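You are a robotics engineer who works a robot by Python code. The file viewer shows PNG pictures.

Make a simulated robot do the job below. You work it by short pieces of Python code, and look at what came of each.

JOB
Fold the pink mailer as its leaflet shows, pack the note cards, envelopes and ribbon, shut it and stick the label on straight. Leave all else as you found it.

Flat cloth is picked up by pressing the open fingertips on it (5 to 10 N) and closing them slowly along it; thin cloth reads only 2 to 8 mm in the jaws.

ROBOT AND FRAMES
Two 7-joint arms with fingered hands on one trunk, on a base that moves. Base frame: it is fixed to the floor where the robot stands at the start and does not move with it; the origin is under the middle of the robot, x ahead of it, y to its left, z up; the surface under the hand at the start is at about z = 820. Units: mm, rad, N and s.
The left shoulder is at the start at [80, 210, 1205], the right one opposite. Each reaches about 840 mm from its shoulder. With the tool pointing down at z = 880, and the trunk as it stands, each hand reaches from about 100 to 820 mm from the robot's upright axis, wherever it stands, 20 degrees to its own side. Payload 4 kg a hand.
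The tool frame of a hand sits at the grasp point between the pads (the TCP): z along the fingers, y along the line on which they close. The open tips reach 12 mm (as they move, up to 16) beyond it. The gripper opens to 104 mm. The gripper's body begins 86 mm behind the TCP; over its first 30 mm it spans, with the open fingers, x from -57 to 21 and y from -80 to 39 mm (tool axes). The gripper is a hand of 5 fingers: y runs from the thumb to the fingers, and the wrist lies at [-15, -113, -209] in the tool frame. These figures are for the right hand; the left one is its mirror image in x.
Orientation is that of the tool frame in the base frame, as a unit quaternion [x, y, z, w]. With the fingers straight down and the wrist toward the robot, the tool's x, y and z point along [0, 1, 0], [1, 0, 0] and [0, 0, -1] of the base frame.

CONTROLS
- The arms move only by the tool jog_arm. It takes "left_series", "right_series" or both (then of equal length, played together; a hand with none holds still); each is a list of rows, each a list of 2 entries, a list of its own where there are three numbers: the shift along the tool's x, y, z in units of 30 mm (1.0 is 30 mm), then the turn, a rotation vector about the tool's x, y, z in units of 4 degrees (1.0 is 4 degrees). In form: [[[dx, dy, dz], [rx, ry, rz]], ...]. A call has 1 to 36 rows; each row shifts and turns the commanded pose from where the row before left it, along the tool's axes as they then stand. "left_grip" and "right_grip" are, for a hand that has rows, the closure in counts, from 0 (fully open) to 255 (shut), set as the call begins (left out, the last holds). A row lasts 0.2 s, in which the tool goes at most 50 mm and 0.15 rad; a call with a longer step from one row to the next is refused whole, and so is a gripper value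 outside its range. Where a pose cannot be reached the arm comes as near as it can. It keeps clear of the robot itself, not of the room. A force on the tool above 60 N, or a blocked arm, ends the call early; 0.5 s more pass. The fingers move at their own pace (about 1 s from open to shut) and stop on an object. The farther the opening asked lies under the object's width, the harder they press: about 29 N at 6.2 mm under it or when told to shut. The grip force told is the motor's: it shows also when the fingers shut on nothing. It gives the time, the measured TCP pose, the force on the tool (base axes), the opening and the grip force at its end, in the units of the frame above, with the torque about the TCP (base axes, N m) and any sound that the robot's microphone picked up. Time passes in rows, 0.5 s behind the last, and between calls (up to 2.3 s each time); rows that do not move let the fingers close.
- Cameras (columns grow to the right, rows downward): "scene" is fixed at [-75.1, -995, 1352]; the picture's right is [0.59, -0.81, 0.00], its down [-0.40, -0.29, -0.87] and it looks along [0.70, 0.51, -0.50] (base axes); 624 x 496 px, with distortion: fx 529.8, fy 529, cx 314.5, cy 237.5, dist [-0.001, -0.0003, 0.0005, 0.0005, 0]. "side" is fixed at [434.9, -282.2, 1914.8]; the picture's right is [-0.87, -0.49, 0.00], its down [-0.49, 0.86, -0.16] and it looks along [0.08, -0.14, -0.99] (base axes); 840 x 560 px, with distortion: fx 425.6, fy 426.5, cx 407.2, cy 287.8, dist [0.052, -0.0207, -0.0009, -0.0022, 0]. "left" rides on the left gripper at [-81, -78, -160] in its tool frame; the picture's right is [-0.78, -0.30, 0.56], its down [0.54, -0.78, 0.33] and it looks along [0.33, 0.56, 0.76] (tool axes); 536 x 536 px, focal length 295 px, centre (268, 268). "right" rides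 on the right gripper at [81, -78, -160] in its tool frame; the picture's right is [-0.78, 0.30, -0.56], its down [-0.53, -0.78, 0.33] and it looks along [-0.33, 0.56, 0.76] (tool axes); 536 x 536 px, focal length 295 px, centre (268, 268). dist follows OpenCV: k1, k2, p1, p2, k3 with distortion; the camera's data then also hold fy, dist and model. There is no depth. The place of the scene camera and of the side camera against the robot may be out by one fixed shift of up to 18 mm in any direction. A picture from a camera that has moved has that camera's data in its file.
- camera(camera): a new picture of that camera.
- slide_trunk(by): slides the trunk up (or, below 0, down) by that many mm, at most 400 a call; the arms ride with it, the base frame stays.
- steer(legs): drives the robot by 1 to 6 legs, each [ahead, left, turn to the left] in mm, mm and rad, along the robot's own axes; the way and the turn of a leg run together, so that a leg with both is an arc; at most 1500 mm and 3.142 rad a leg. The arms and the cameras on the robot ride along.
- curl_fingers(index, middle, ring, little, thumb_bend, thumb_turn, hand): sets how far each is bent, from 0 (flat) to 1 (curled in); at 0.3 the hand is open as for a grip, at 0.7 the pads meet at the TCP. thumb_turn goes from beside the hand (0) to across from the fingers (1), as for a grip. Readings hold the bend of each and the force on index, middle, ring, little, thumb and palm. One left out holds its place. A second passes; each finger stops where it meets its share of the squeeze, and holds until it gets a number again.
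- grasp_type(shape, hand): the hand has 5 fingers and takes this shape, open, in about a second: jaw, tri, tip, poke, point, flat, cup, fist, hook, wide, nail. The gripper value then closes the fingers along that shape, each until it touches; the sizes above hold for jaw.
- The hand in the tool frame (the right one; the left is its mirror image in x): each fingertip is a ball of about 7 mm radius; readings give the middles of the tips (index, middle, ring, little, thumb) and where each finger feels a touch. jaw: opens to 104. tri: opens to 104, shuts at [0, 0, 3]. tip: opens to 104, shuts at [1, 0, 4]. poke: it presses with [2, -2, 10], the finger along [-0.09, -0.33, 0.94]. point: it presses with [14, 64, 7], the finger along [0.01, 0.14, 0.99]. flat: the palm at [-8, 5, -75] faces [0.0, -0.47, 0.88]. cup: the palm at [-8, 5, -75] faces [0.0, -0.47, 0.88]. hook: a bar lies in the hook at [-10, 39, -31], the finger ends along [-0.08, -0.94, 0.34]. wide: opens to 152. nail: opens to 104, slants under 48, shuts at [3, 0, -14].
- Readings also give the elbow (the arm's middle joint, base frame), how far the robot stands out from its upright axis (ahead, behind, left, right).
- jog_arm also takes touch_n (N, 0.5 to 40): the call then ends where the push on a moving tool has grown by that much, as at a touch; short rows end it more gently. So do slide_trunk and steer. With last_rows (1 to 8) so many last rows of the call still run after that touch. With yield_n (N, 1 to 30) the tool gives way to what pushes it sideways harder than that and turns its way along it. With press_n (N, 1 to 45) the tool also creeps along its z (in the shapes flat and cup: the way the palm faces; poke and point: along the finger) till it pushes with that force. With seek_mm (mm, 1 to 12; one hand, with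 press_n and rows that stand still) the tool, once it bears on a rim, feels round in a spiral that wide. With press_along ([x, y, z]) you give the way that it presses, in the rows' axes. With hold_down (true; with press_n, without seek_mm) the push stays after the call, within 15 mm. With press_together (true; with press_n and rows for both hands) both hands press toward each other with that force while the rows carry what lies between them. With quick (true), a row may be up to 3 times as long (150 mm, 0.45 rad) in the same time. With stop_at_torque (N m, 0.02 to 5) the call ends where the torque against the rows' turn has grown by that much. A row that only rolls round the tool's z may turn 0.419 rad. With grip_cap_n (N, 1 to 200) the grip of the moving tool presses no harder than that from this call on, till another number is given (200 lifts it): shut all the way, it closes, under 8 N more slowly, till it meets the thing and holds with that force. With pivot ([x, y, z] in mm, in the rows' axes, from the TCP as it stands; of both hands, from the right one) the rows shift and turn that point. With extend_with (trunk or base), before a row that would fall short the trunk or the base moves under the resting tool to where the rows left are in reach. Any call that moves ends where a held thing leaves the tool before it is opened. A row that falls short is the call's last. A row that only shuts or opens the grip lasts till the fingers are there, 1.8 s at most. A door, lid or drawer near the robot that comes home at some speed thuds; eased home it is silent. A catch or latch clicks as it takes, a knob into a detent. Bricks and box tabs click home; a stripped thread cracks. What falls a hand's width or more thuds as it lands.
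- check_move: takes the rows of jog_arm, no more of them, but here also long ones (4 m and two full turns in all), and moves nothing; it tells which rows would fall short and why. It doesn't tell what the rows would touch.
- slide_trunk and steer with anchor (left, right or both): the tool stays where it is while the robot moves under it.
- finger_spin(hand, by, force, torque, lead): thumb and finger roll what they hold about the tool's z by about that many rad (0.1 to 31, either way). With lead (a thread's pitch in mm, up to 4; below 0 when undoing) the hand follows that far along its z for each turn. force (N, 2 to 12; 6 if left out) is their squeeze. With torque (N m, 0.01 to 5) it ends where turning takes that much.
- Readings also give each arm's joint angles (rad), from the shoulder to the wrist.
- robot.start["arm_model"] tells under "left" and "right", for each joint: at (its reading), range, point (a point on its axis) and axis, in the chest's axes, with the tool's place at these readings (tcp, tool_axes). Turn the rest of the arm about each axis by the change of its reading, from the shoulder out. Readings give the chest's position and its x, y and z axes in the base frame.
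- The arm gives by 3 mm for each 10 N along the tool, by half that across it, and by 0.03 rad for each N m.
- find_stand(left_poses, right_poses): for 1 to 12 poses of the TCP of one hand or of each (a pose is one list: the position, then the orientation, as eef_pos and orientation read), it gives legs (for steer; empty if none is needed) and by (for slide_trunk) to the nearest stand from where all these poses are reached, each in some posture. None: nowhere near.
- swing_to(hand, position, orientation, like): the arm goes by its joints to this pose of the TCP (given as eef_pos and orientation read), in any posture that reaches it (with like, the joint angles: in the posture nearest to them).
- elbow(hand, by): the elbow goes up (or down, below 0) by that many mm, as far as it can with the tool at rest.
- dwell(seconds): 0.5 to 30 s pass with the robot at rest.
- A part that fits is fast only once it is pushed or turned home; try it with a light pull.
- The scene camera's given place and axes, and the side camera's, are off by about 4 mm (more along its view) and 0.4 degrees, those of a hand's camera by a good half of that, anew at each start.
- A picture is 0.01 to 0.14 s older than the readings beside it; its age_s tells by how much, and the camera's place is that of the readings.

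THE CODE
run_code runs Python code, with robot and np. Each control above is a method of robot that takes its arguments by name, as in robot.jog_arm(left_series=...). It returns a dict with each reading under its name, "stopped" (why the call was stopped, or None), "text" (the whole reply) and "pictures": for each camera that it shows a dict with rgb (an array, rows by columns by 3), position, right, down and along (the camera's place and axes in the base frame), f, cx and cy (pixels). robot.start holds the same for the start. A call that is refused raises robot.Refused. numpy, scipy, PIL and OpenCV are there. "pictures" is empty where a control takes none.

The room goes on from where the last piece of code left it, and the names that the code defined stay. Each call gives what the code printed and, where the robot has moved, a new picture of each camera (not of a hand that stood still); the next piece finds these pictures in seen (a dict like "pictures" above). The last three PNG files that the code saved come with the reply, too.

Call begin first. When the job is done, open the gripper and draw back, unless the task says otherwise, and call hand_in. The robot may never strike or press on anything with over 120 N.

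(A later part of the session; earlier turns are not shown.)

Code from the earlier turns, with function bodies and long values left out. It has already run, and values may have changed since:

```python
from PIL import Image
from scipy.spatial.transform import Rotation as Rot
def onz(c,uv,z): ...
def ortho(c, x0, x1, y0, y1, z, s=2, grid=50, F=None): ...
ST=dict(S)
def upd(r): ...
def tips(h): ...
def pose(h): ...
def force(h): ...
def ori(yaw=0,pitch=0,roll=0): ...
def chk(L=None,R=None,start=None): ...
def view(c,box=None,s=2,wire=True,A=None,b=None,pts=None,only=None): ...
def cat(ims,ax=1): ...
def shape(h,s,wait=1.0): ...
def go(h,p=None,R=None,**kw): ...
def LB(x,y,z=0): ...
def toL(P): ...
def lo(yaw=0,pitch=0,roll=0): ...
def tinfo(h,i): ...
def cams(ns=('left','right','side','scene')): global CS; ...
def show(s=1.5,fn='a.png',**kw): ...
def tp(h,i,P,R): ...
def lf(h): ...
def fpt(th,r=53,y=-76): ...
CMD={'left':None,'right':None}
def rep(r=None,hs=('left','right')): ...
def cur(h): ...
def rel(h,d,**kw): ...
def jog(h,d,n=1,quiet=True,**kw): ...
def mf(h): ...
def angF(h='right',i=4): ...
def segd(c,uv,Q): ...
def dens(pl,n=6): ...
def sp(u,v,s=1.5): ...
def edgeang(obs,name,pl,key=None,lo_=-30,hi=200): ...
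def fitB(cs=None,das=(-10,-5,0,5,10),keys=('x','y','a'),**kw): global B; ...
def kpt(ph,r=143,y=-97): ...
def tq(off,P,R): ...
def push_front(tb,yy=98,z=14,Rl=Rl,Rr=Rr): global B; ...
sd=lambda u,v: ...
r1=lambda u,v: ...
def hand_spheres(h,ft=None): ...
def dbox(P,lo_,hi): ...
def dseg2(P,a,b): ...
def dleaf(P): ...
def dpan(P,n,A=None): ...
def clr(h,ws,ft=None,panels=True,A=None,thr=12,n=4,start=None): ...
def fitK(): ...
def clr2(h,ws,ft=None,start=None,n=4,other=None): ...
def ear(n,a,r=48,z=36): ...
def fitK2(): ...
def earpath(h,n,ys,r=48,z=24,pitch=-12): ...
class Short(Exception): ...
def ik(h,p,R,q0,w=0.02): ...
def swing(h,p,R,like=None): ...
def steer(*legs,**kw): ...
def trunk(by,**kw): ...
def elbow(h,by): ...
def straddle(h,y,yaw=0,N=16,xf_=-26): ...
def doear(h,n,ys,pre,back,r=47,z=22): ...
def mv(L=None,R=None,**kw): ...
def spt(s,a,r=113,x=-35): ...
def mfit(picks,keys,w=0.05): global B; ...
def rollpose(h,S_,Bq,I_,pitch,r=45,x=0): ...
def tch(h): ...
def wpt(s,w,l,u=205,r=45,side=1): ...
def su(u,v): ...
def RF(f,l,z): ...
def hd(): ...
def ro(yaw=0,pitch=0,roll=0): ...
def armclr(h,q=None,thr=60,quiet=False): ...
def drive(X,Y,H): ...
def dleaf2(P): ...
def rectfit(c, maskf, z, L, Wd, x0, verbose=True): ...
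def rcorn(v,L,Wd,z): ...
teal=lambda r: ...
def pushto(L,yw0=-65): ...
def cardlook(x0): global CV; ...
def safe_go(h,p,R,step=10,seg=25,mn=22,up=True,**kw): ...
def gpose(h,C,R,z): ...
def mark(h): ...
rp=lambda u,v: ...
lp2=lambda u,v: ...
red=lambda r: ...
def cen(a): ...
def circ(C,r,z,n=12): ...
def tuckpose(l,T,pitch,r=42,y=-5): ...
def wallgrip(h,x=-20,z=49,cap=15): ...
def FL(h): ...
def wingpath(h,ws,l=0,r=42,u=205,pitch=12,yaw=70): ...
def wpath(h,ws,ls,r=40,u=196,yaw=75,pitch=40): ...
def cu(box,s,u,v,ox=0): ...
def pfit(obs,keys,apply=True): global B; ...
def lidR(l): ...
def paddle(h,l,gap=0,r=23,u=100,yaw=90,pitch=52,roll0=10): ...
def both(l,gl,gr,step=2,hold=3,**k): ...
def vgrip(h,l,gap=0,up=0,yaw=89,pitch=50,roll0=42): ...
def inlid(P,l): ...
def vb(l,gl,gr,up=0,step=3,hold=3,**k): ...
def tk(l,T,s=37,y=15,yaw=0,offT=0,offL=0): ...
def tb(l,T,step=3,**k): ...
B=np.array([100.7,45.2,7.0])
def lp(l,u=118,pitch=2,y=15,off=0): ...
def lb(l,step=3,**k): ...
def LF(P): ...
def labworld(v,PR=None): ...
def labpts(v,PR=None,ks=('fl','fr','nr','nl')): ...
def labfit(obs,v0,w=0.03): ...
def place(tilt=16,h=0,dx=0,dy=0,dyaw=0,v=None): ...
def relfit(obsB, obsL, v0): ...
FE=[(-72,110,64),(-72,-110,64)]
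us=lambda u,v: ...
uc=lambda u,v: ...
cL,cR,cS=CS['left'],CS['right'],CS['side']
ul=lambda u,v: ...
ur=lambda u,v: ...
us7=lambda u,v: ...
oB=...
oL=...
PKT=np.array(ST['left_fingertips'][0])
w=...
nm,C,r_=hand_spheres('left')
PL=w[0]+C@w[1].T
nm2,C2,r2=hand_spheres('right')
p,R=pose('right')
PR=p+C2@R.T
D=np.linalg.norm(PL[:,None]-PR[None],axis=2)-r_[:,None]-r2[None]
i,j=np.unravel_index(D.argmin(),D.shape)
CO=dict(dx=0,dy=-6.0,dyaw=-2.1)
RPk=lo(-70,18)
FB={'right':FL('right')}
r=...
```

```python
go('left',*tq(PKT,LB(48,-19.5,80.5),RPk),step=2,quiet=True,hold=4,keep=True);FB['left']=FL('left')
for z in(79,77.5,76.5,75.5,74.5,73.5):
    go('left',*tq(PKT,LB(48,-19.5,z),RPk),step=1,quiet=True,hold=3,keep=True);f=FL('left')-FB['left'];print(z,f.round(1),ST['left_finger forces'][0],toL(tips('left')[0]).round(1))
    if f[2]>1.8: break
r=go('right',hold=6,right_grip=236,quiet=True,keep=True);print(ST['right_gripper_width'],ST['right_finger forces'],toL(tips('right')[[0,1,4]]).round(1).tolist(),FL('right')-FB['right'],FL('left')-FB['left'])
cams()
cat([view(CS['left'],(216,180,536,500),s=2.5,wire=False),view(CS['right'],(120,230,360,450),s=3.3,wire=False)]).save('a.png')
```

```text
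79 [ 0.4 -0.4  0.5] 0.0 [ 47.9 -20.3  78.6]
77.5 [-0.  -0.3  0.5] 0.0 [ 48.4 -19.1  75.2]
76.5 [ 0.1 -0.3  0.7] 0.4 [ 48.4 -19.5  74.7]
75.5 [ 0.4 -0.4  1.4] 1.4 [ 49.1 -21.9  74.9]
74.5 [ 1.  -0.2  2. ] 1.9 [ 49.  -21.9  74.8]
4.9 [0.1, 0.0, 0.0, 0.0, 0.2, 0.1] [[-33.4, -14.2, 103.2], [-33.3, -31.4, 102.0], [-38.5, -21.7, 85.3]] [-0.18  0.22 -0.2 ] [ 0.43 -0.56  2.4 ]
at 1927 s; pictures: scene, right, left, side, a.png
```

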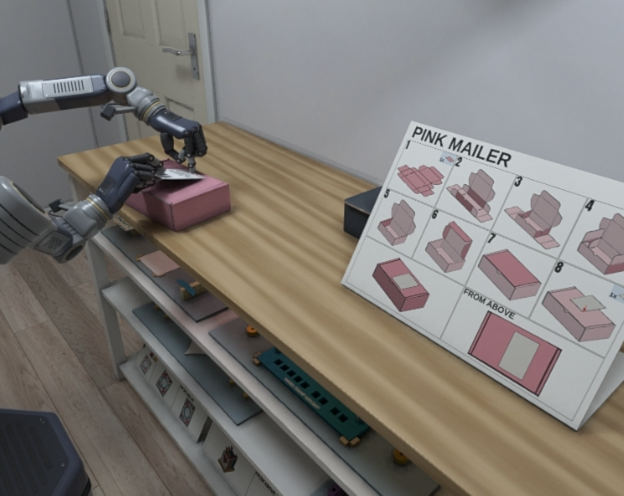

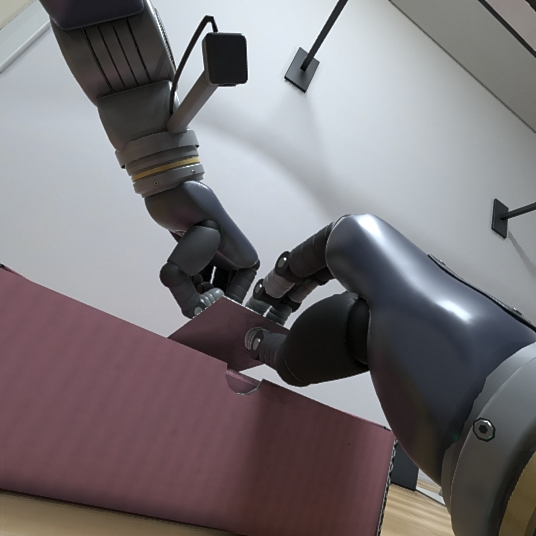

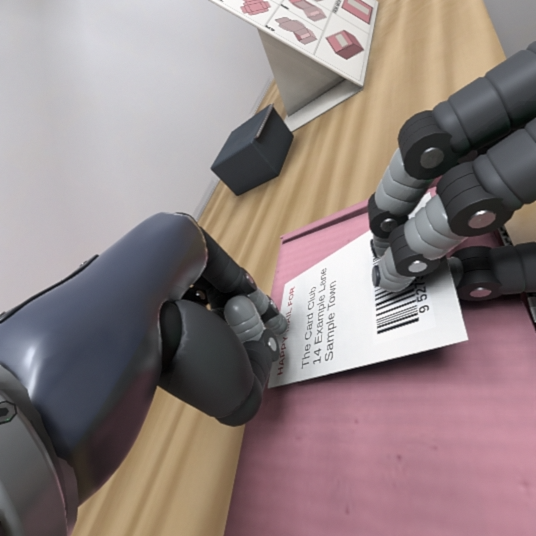

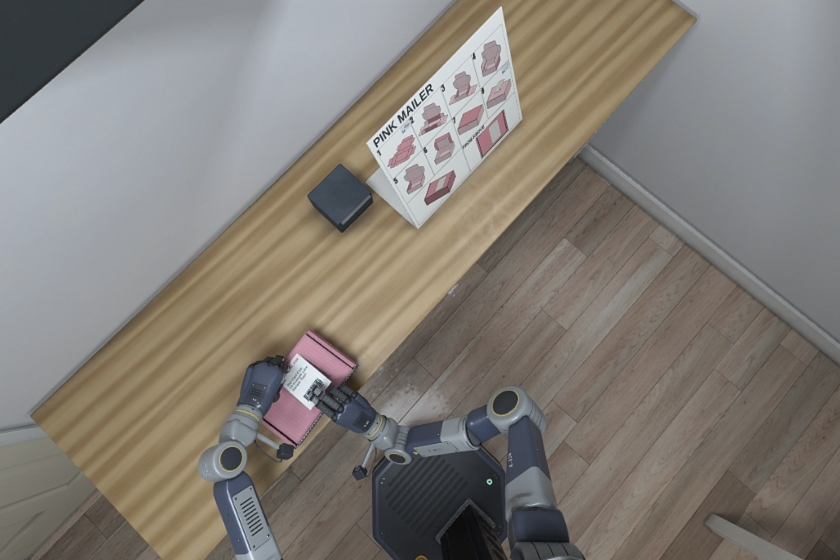

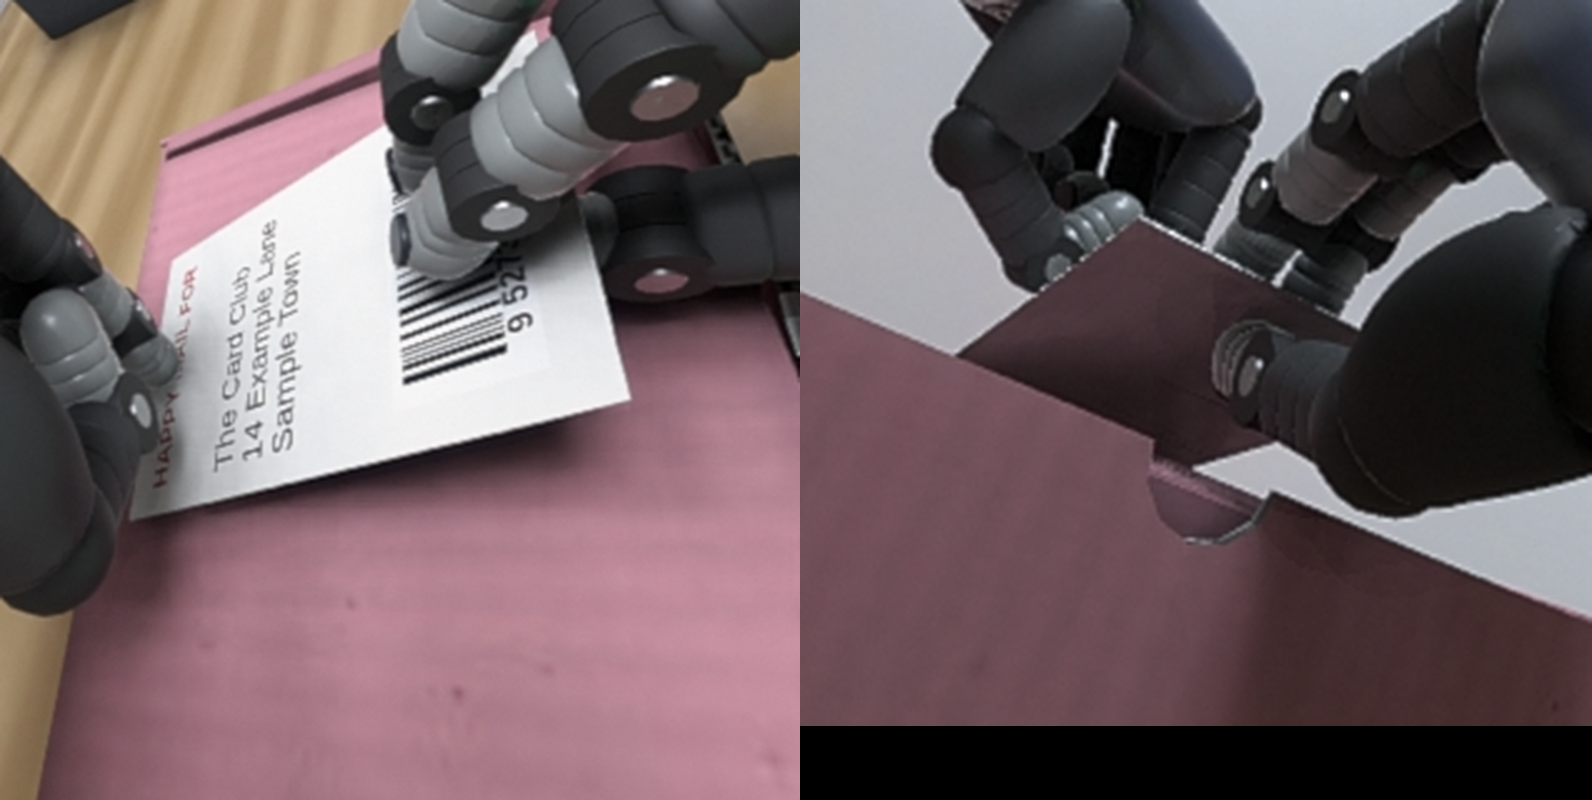

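```python
p,R=cur('right');ex=LB(1,0,0)-LB(0,0,0)
for d,dz in((6,0),(12,0),(17,0),(22,0),(28,0),(36,1),(55,8)):
    r=go('right',p-ex*d+[0,0,dz],R,step=2 if d<40 else 5,quiet=True,hold=3,keep=True)
    print(d,(FL('right')-FB['right']).round(1),ST['right_finger forces'][4],(FL('left')-FB['left']).round(1),toL(tips('left')[0]).round(1),[l for l in r['text'].split('\n') if 'sound' in l or 'hear' in l])
cams()
cat([view(CS['left'],(216,180,536,500),s=2.5,wire=False),view(CS['side'],(235,320,370,455),s=6,wire=False)]).save('a.png')
```

```text
6 [-0.4  0.4 -0.3] 0.1 [ 0.3 -0.8  2.2] [ 49.6 -21.7  73.9] []
12 [-0.3  0.3 -0.3] 0.1 [ 0.6 -0.8  1.9] [ 47.9 -18.9  73.3] []
17 [-0.2  0.   0. ] 0.0 [0.  0.  1.1] [ 48.  -22.9  73.9] []
22 [-0.  -0.2 -0.3] 0.0 [ 0.4 -0.5  0.3] [ 47.1 -21.9  75.1] []
28 [-0.3  0.2  0.1] 0.1 [-0.  -0.2  0.1] [ 46.1 -19.1  75.6] []
36 [-0.2  0.3  0.1] 0.0 [-0.  -0.2  0.3] [ 47.7 -21.2  75.1] []
55 [ 0.3 -0.3  0. ] 0.0 [ 0.2 -0.5  0.2] [ 47.7 -21.2  75.1] []
at 1938 s; pictures: scene, right, side, a.png
```

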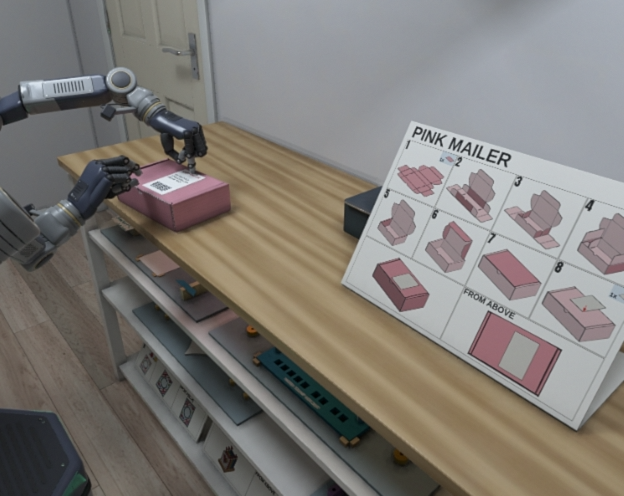

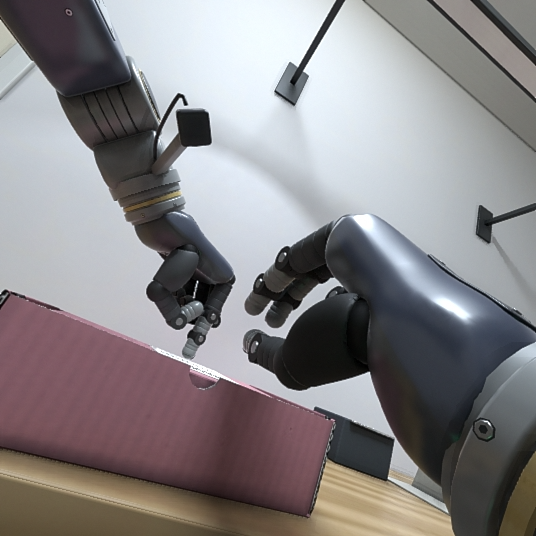

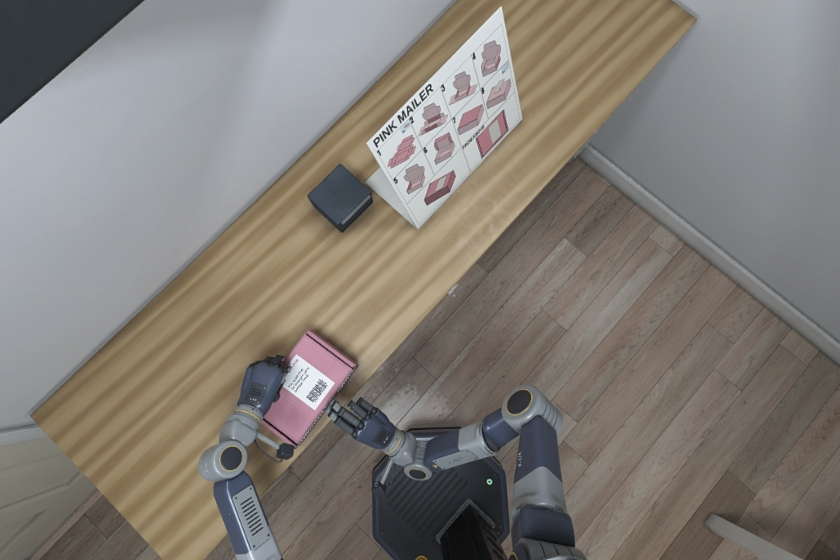

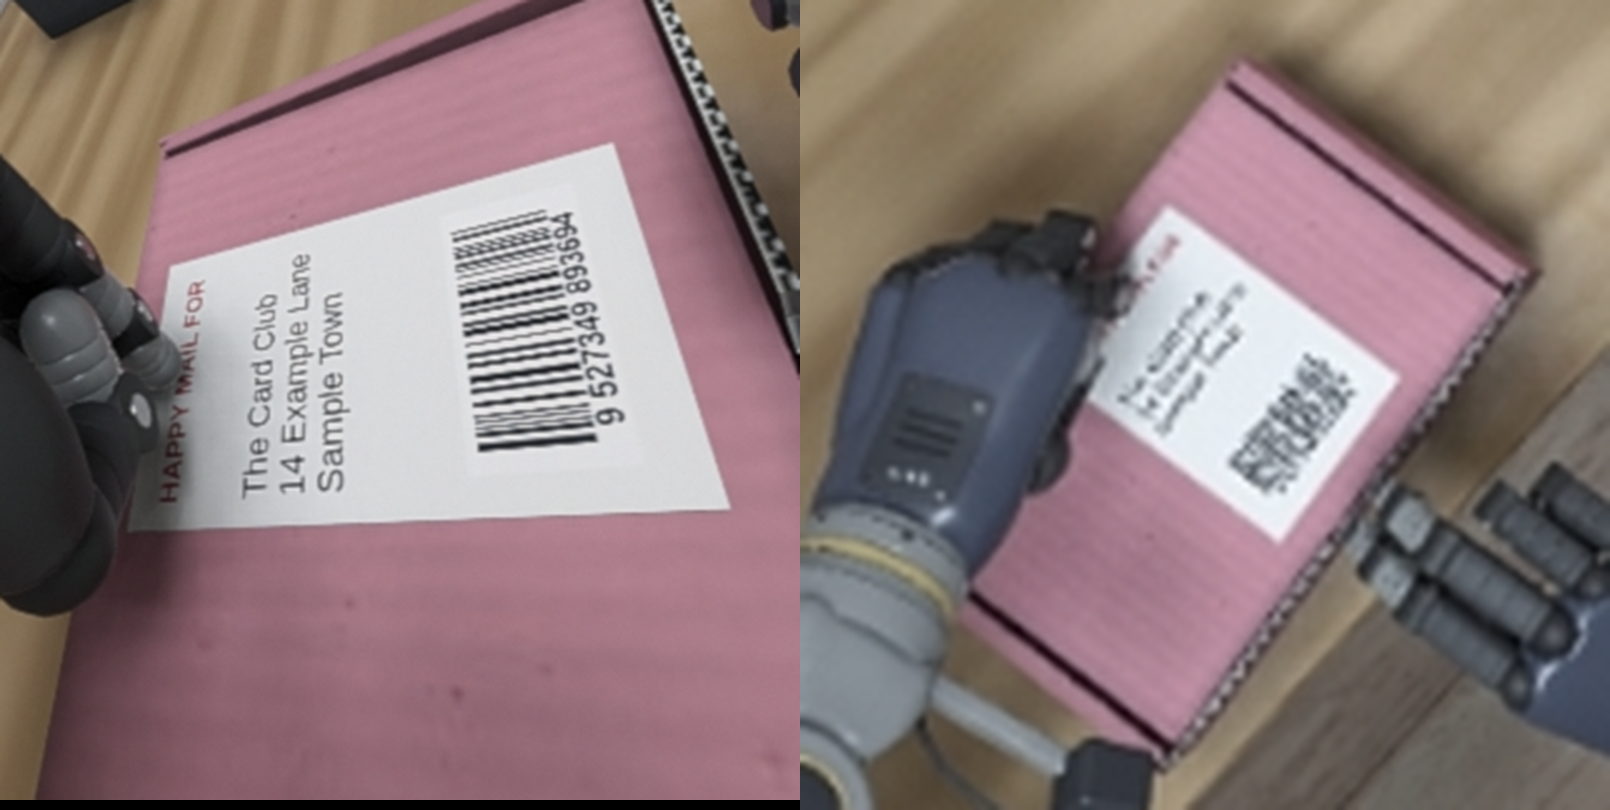

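```python
cL,cS=CS['left'],CS['side'];ul=lambda u,v:cu((216,180),2.5,u,v);us8=lambda u,v:cu((235,320),6,u,v,800)
a=toL(onz(cS,[us8(1168,206),us8(1401,377),us8(1279,544),us8(1229,84),us8(1512,290),us8(972,597),us8(1170,751)],65));print(a.round(1))
ang=lambda p,q:np.degrees(np.arctan2(p[1]-q[1],p[0]-q[0])).round(2)
print('side: label',ang(a[0],a[1]),ang(a[2],a[1])-90,'slits',ang(a[3],a[4]),ang(a[5],a[6]))
b=toL(onz(cL,[ul(127,531),ul(171,267),ul(613,142),ul(731,510),ul(167,155),ul(560,8),ul(161,150),ul(38,795)],65));print(b.round(1))
print('left: label',ang(b[0],b[3]),ang(b[1],b[2]),ang(b[0],b[1])-90,'slit',ang(b[4],b[5]),'back',ang(b[7],b[6])-90)
p,R=cur('right');go('right',p+[-30,-90,70],ori(0,55),step=12,quiet=True)
```

```text
[[  54.7  -55.5   65. ]
 [ -59.9  -56.9   65. ]
 [ -60.3   20.    65. ]
 [  65.1 -107.    65. ]
 [ -74.9 -108.7   65. ]
 [  22.8  103.1   65. ]
 [ -73.7  103.    65. ]]
side: label 0.71 0.23999999999999488 slits 0.68 0.07
[[  57.8   19.1   65. ]
 [  58.1  -58.3   65. ]
 [ -58.5  -56.    65. ]
 [ -59.    19.9   65. ]
 [  68.8 -109.8   65. ]
 [ -56.2 -103.9   65. ]
 [  72.2 -113.9   65. ]
 [  70.    71.5   65. ]]
left: label -0.39 -1.15 0.1599999999999966 slit -2.73 back 0.6899999999999977
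at 1941 s; pictures: scene, right, side
```

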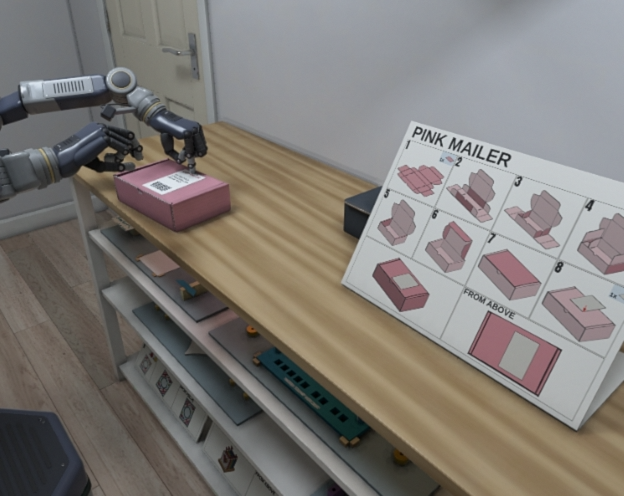

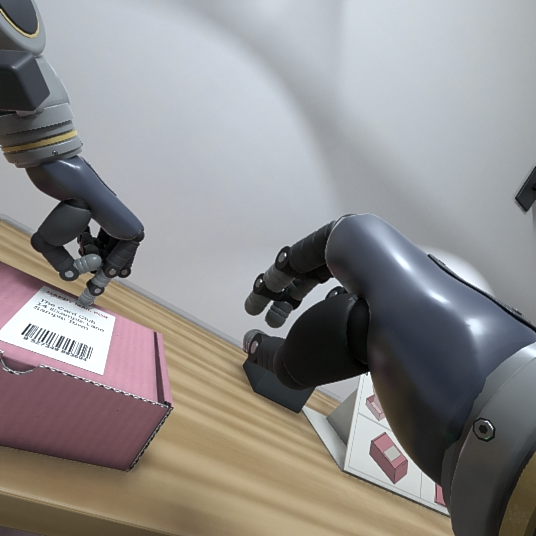

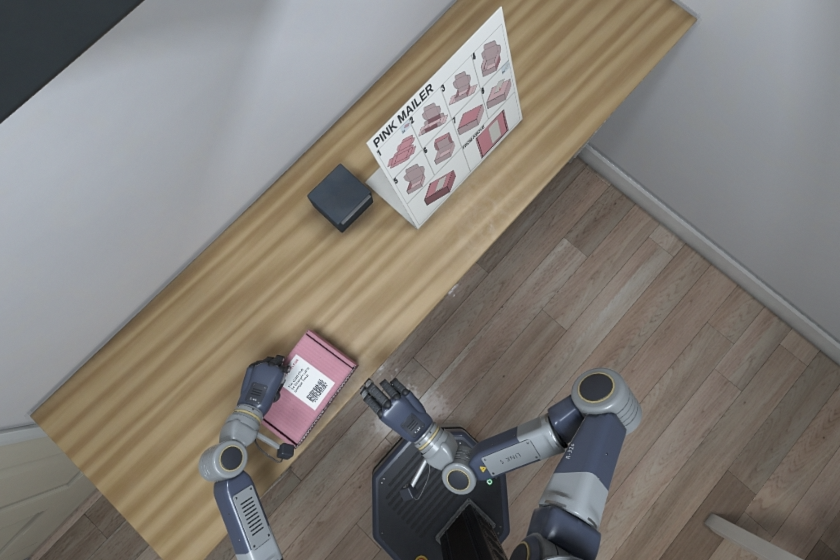

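```python
CMD['left']=None
def dab(x,y,N=8):
    zs=66.0-(72-x)*0.022+7.3
    go('left',*tq(PKT,LB(x,y,zs+8),RPk),step=10,quiet=True)
    go('left',*tq(PKT,LB(x,y,zs+0.5),RPk),step=3,quiet=True)
    r=go('left',hold=9,press_n=N,quiet=True);f=FL('left');t=toL(tips('left')[0]);CMD['left']=None
    print((x,y),f.round(1),t.round(1),r['stopped'] or '',[l for l in r['text'].split('\n') if 'sound' in l or 'hear' in l])
    jog('left',[0,0,12],2);CMD['left']=None
jog('left',[0,0,10],2)
for x,y in((0,-19.5),(40,-19.5),(-40,-19.5)): dab(x,y)
cams()
cat([view(CS['left'],(216,180,536,500),s=2.5,wire=False),view(CS['right'],(0,250,240,490),s=3.3,wire=False)]).save('a.png')
```

```text
(0, -19.5) [-2.1 -0.   6.6] [ -0.6 -19.6  68.8]  []
(40, -19.5) [-0.5 -0.   6.6] [ 38.8 -20.8  70.6]  []
(-40, -19.5) [-1.4  0.5  7. ] [-39.4 -22.4  69.2]  []
at 1958 s; pictures: scene, left, side, a.png
```

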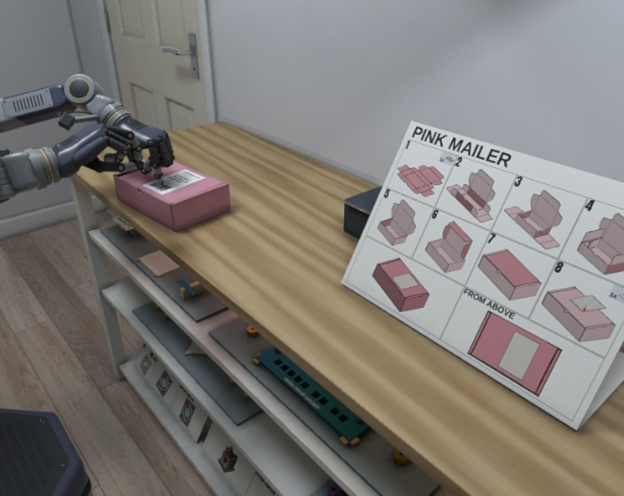

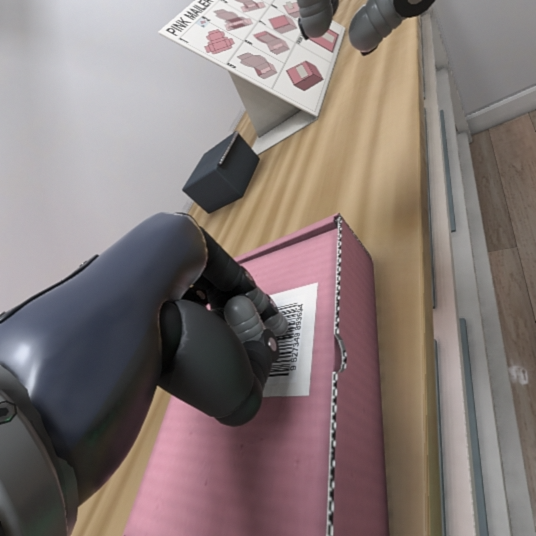

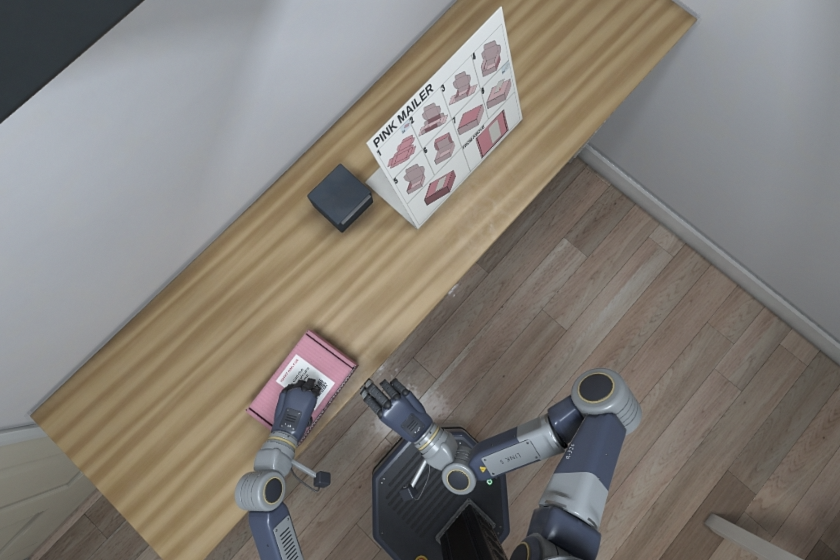

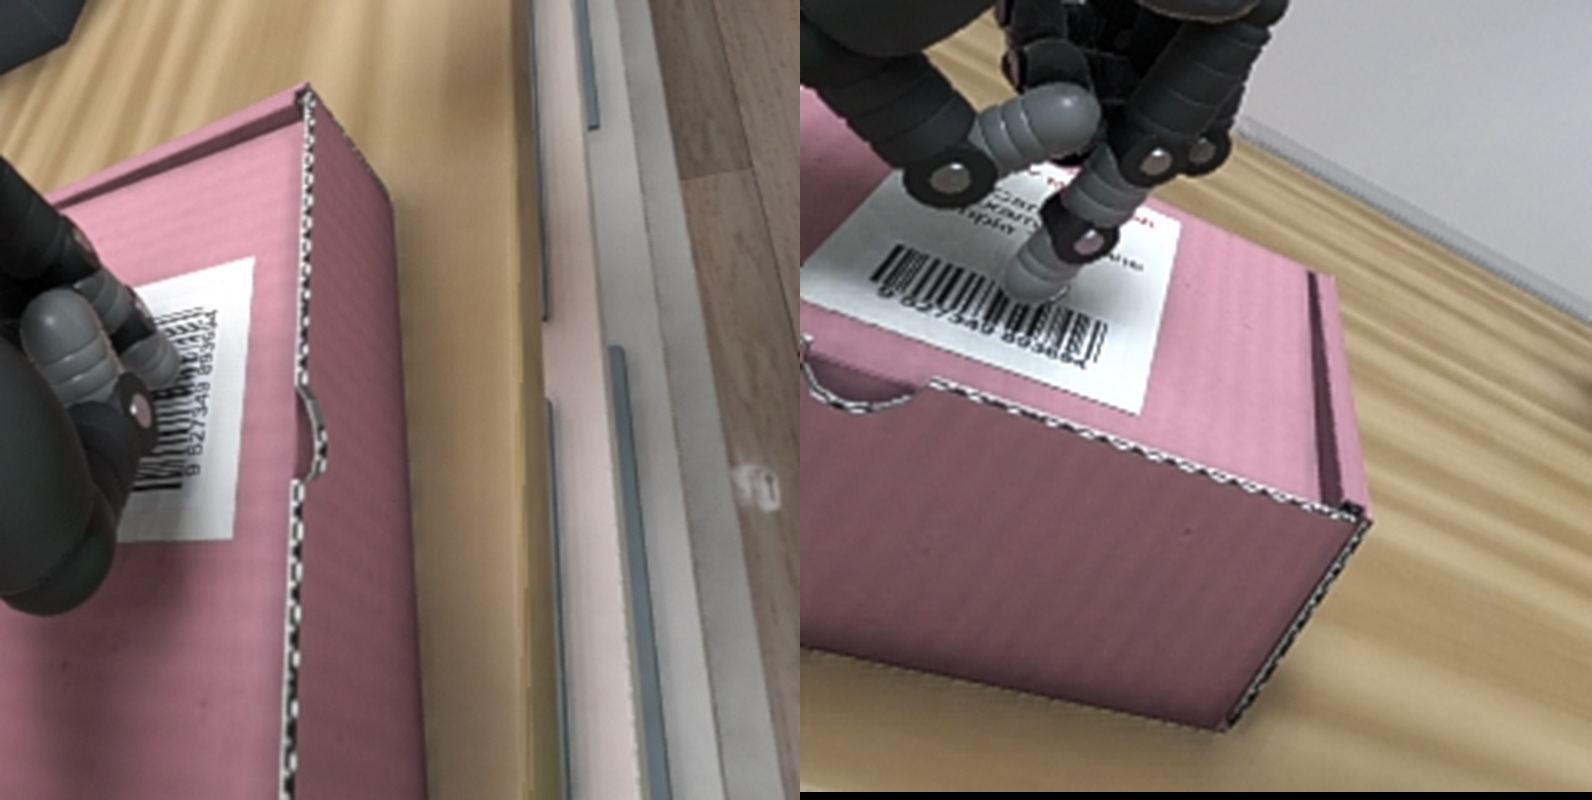

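```python
p,R=cur('right');go('right',p+[-20,-90,30],ori(0,45),step=14,quiet=True)
for x,y in((-46,7),(-16,7),(16,7),(46,7),(46,-46),(16,-46),(-16,-46),(-46,-46)): dab(x,y,10)
dab(0,-19.5,12)
mv(L=[tq(PKT,LB(0,-10,130),RPk),(LB(50,70,170),lo(-70,0))],step=12,quiet=True,hold=3)
cams()
F_=lambda P:np.array([LB(*p) for p in P]) if False else (P@Rot.from_euler('z',B[2],degrees=True).as_matrix().T+[B[0],B[1],0])
cat([ortho(CS['left'],-95,95,-135,135,65,s=3,grid=0,F=F_),ortho(CS['side'],-95,95,-135,135,65,s=3,grid=0,F=F_)]).save('a.png')
```

```text
(-46, 7) [-1.5 -0.8  8.3] [-44.3   4.7  69.3]  []
(-16, 7) [-1.5  1.1  8.8] [-15.8   6.2  70.9]  []
(16, 7) [-2.1  0.5  8.7] [16.5  7.  70.7]  []
(46, 7) [-1.6  0.5  8.7] [46.4  6.1 69.8]  []
(46, -46) [-2.2  0.6  8.4] [ 46.  -47.   71.4]  []
(16, -46) [-0.7  0.5  8.4] [ 17.2 -46.7  70.6]  []
(-16, -46) [-2.6  0.7  8.7] [-15.2 -46.3  70.7]  []
(-46, -46) [-1.9  0.2  8.3] [-45.1 -45.9  69.7]  []
(0, -19.5) [-2.9  1.3 10.5] [  0.6 -18.7  70.4]  []
at 2013 s; pictures: scene, right, left, side, a.png
```

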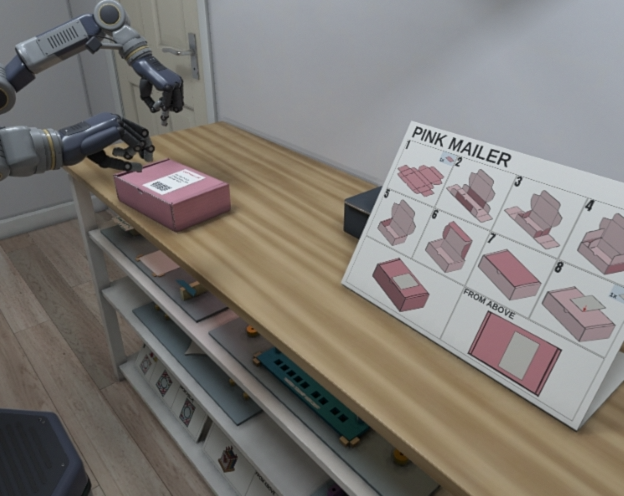

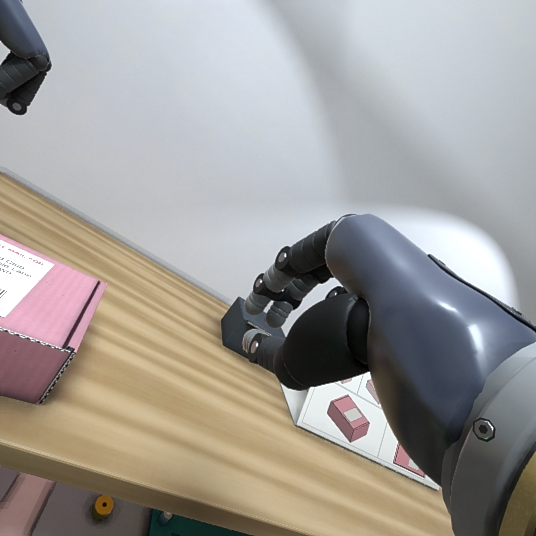

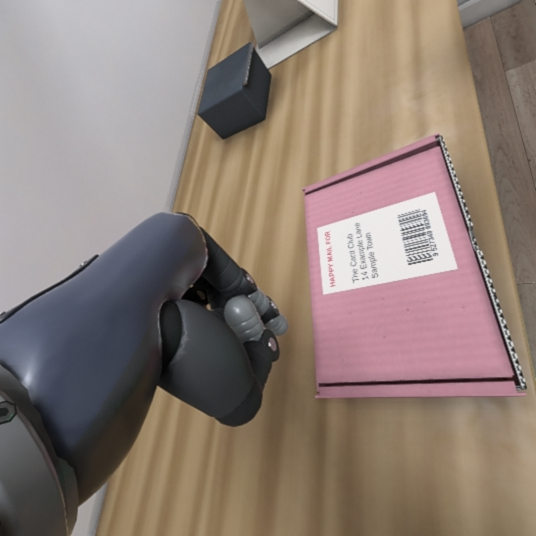

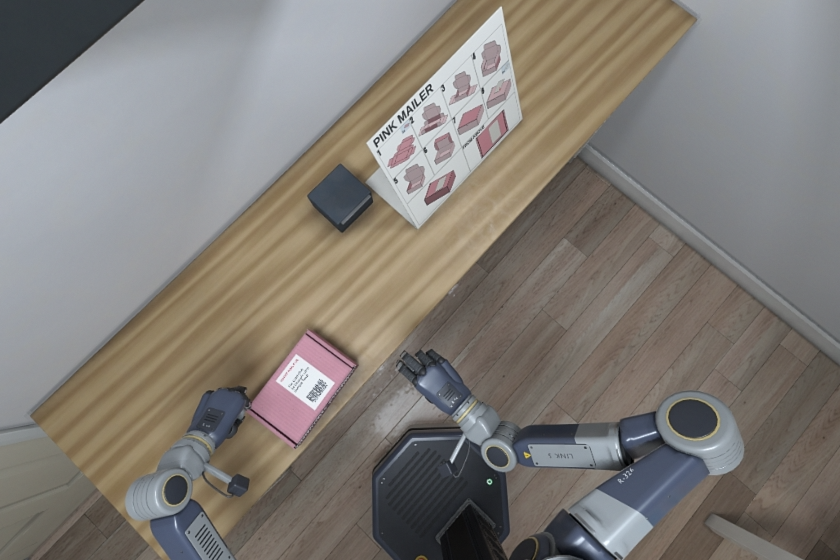

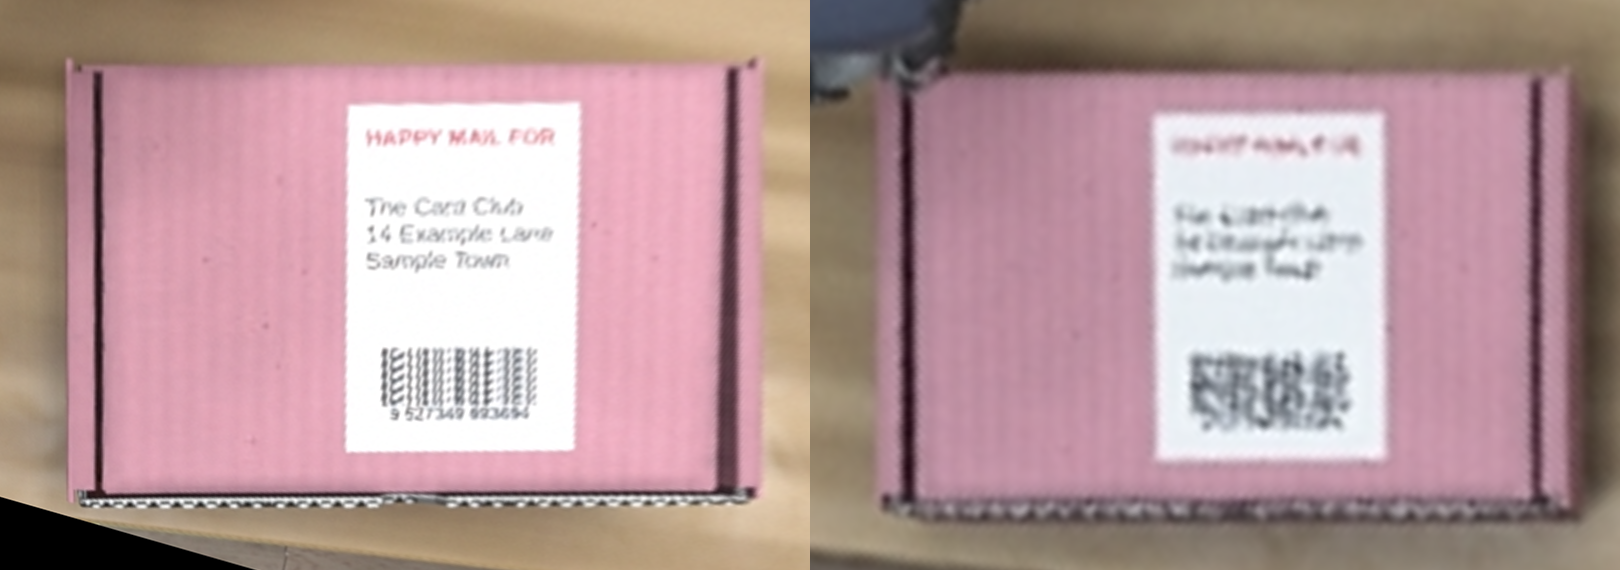

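```python
def stroke(y,x0=-50,x1=50,N=6):
    zs=lambda x:66.0-(72-x)*0.022+6.3
    go('left',*tq(PKT,LB(x0,y,zs(x0)+12),RPk),step=12,quiet=True)
    go('left',*tq(PKT,LB(x0,y,zs(x0)),RPk),step=3,quiet=True)
    go('left',hold=6,press_n=N,quiet=True);CMD['left']=None
    p,R=cur('left');r=go('left',p+LB(x1,y,zs(x1))-LB(x0,y,zs(x0)),R,step=5,press_n=N,quiet=True);print(force('left').round(1),toL(tips('left')[0]).round(1),r['stopped'] or '');CMD['left']=None
    jog('left',[0,0,16],2);CMD['left']=None
go('left',*tq(PKT,LB(-20,-10,120),RPk),step=12,quiet=True)
stroke(-16,-50,-10)
mv(L=[tq(PKT,LB(0,-10,130),RPk),(LB(50,70,170),lo(-70,0))],step=12,quiet=True,hold=3)
cams()
cat([ortho(CS['left'],-95,115,-135,135,65,s=3,grid=0,F=F_),ortho(CS['side'],-95,115,-135,135,65,s=3,grid=0,F=F_)]).save('a.png')
```

```text
[-3.1 -0.1  4.4] [ -8.8 -19.   69.9]
at 2026 s; pictures: scene, side, a.png
```

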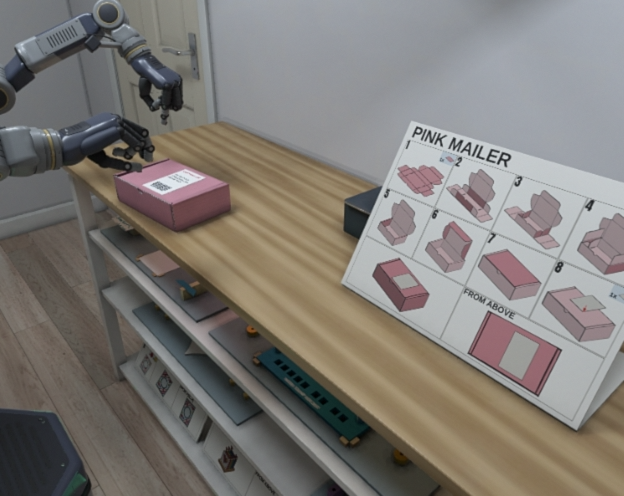

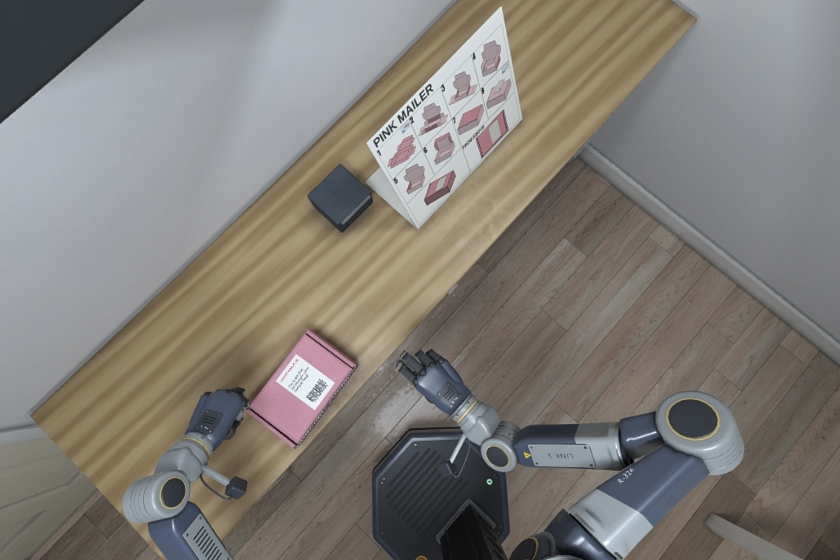

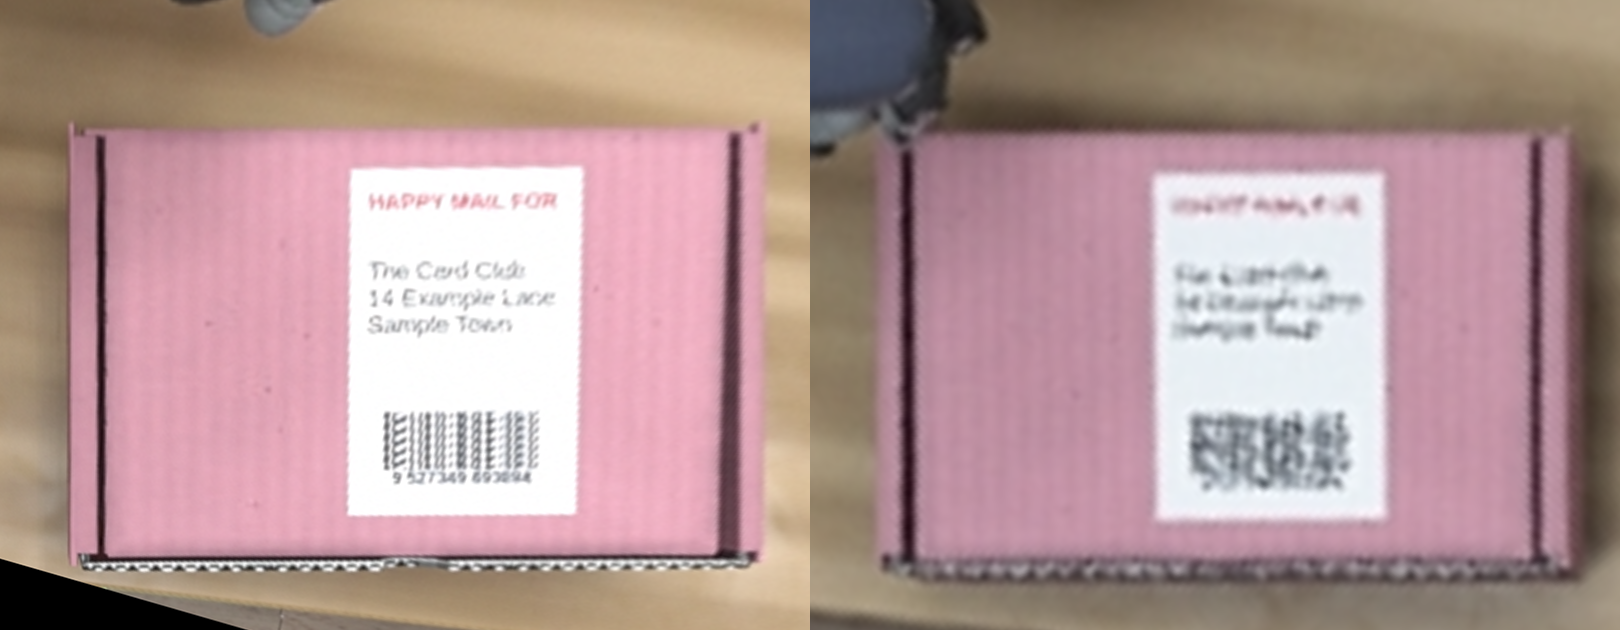

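```python
go('left',*tq(PKT,LB(-20,-10,120),RPk),step=12,quiet=True)
for y in(-16,10,-42): stroke(y,-50,50,7)
mv(L=[tq(PKT,LB(30,-10,140),RPk),(LB(0,150,200),lo(-55,15)),(np.array([-40,300,220.]),ori(-25,20))],step=14,quiet=True,hold=1,soft=True)
p,R=cur('right');go('right',p+[-40,0,50],ori(0,35),step=14,quiet=True,soft=True)
shape('left','jaw');shape('right','jaw')
mv(L=[cur('left')],R=[cur('right')],hold=6,left_grip=0,right_grip=0,quiet=True);rep(None)
upd(robot.dwell(seconds=25))
cams()
s0=robot.start['pictures']
cat([Image.fromarray(s0['side']['rgb']).crop((100,0,620,480)).resize((800,738)),Image.fromarray(CS['side']['rgb']).crop((100,0,620,480)).resize((800,738))]).save('a.png')
cat([view(CS['scene'],(105,140,240,240),s=6,wire=False),ortho(CS['side'],-95,105,-135,135,65,s=3,grid=0,F=F_)]).save('b.png')
```

```text
[-3.3 -0.1  7.4] [ 50.1 -23.3  71.1] 
[-2.7  1.7  6.6] [50.   7.2 71.9] 
[-3.3  0.3  6.8] [ 45.3 -35.3  73. ] 
  right p [ -78.4 -166.9  249.1] ypr [-0.2 36.3  0. ] F [-1.   0.1  0.3] w 10.1 ff [0.0, 0.0, 0.0, 0.1, 0.1, 0.1]
   ["right hand out of reach, approached as far as the arm can: row 5 (row 5: the arm would meet the robot's body; short by 6.0 mm and 0.017 rad)"]
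  left p [-40.2 301.2 219.7] ypr [-25.3  20.1   0.1] F [-0.4 -0.3 -0.6] w 98.4 ff [0.0, 0.1, 0.0, 0.1, 0.1, 0.0]
  right p [ -78.6 -166.9  249.1] ypr [-0.2 36.3  0.1] F [-0.2 -0.   0.1] w 95.8 ff [0.0, 0.0, 0.0, 0.1, 0.0, 0.1]
at 2102 s; pictures: scene, right, left, side, a.png, b.png
```

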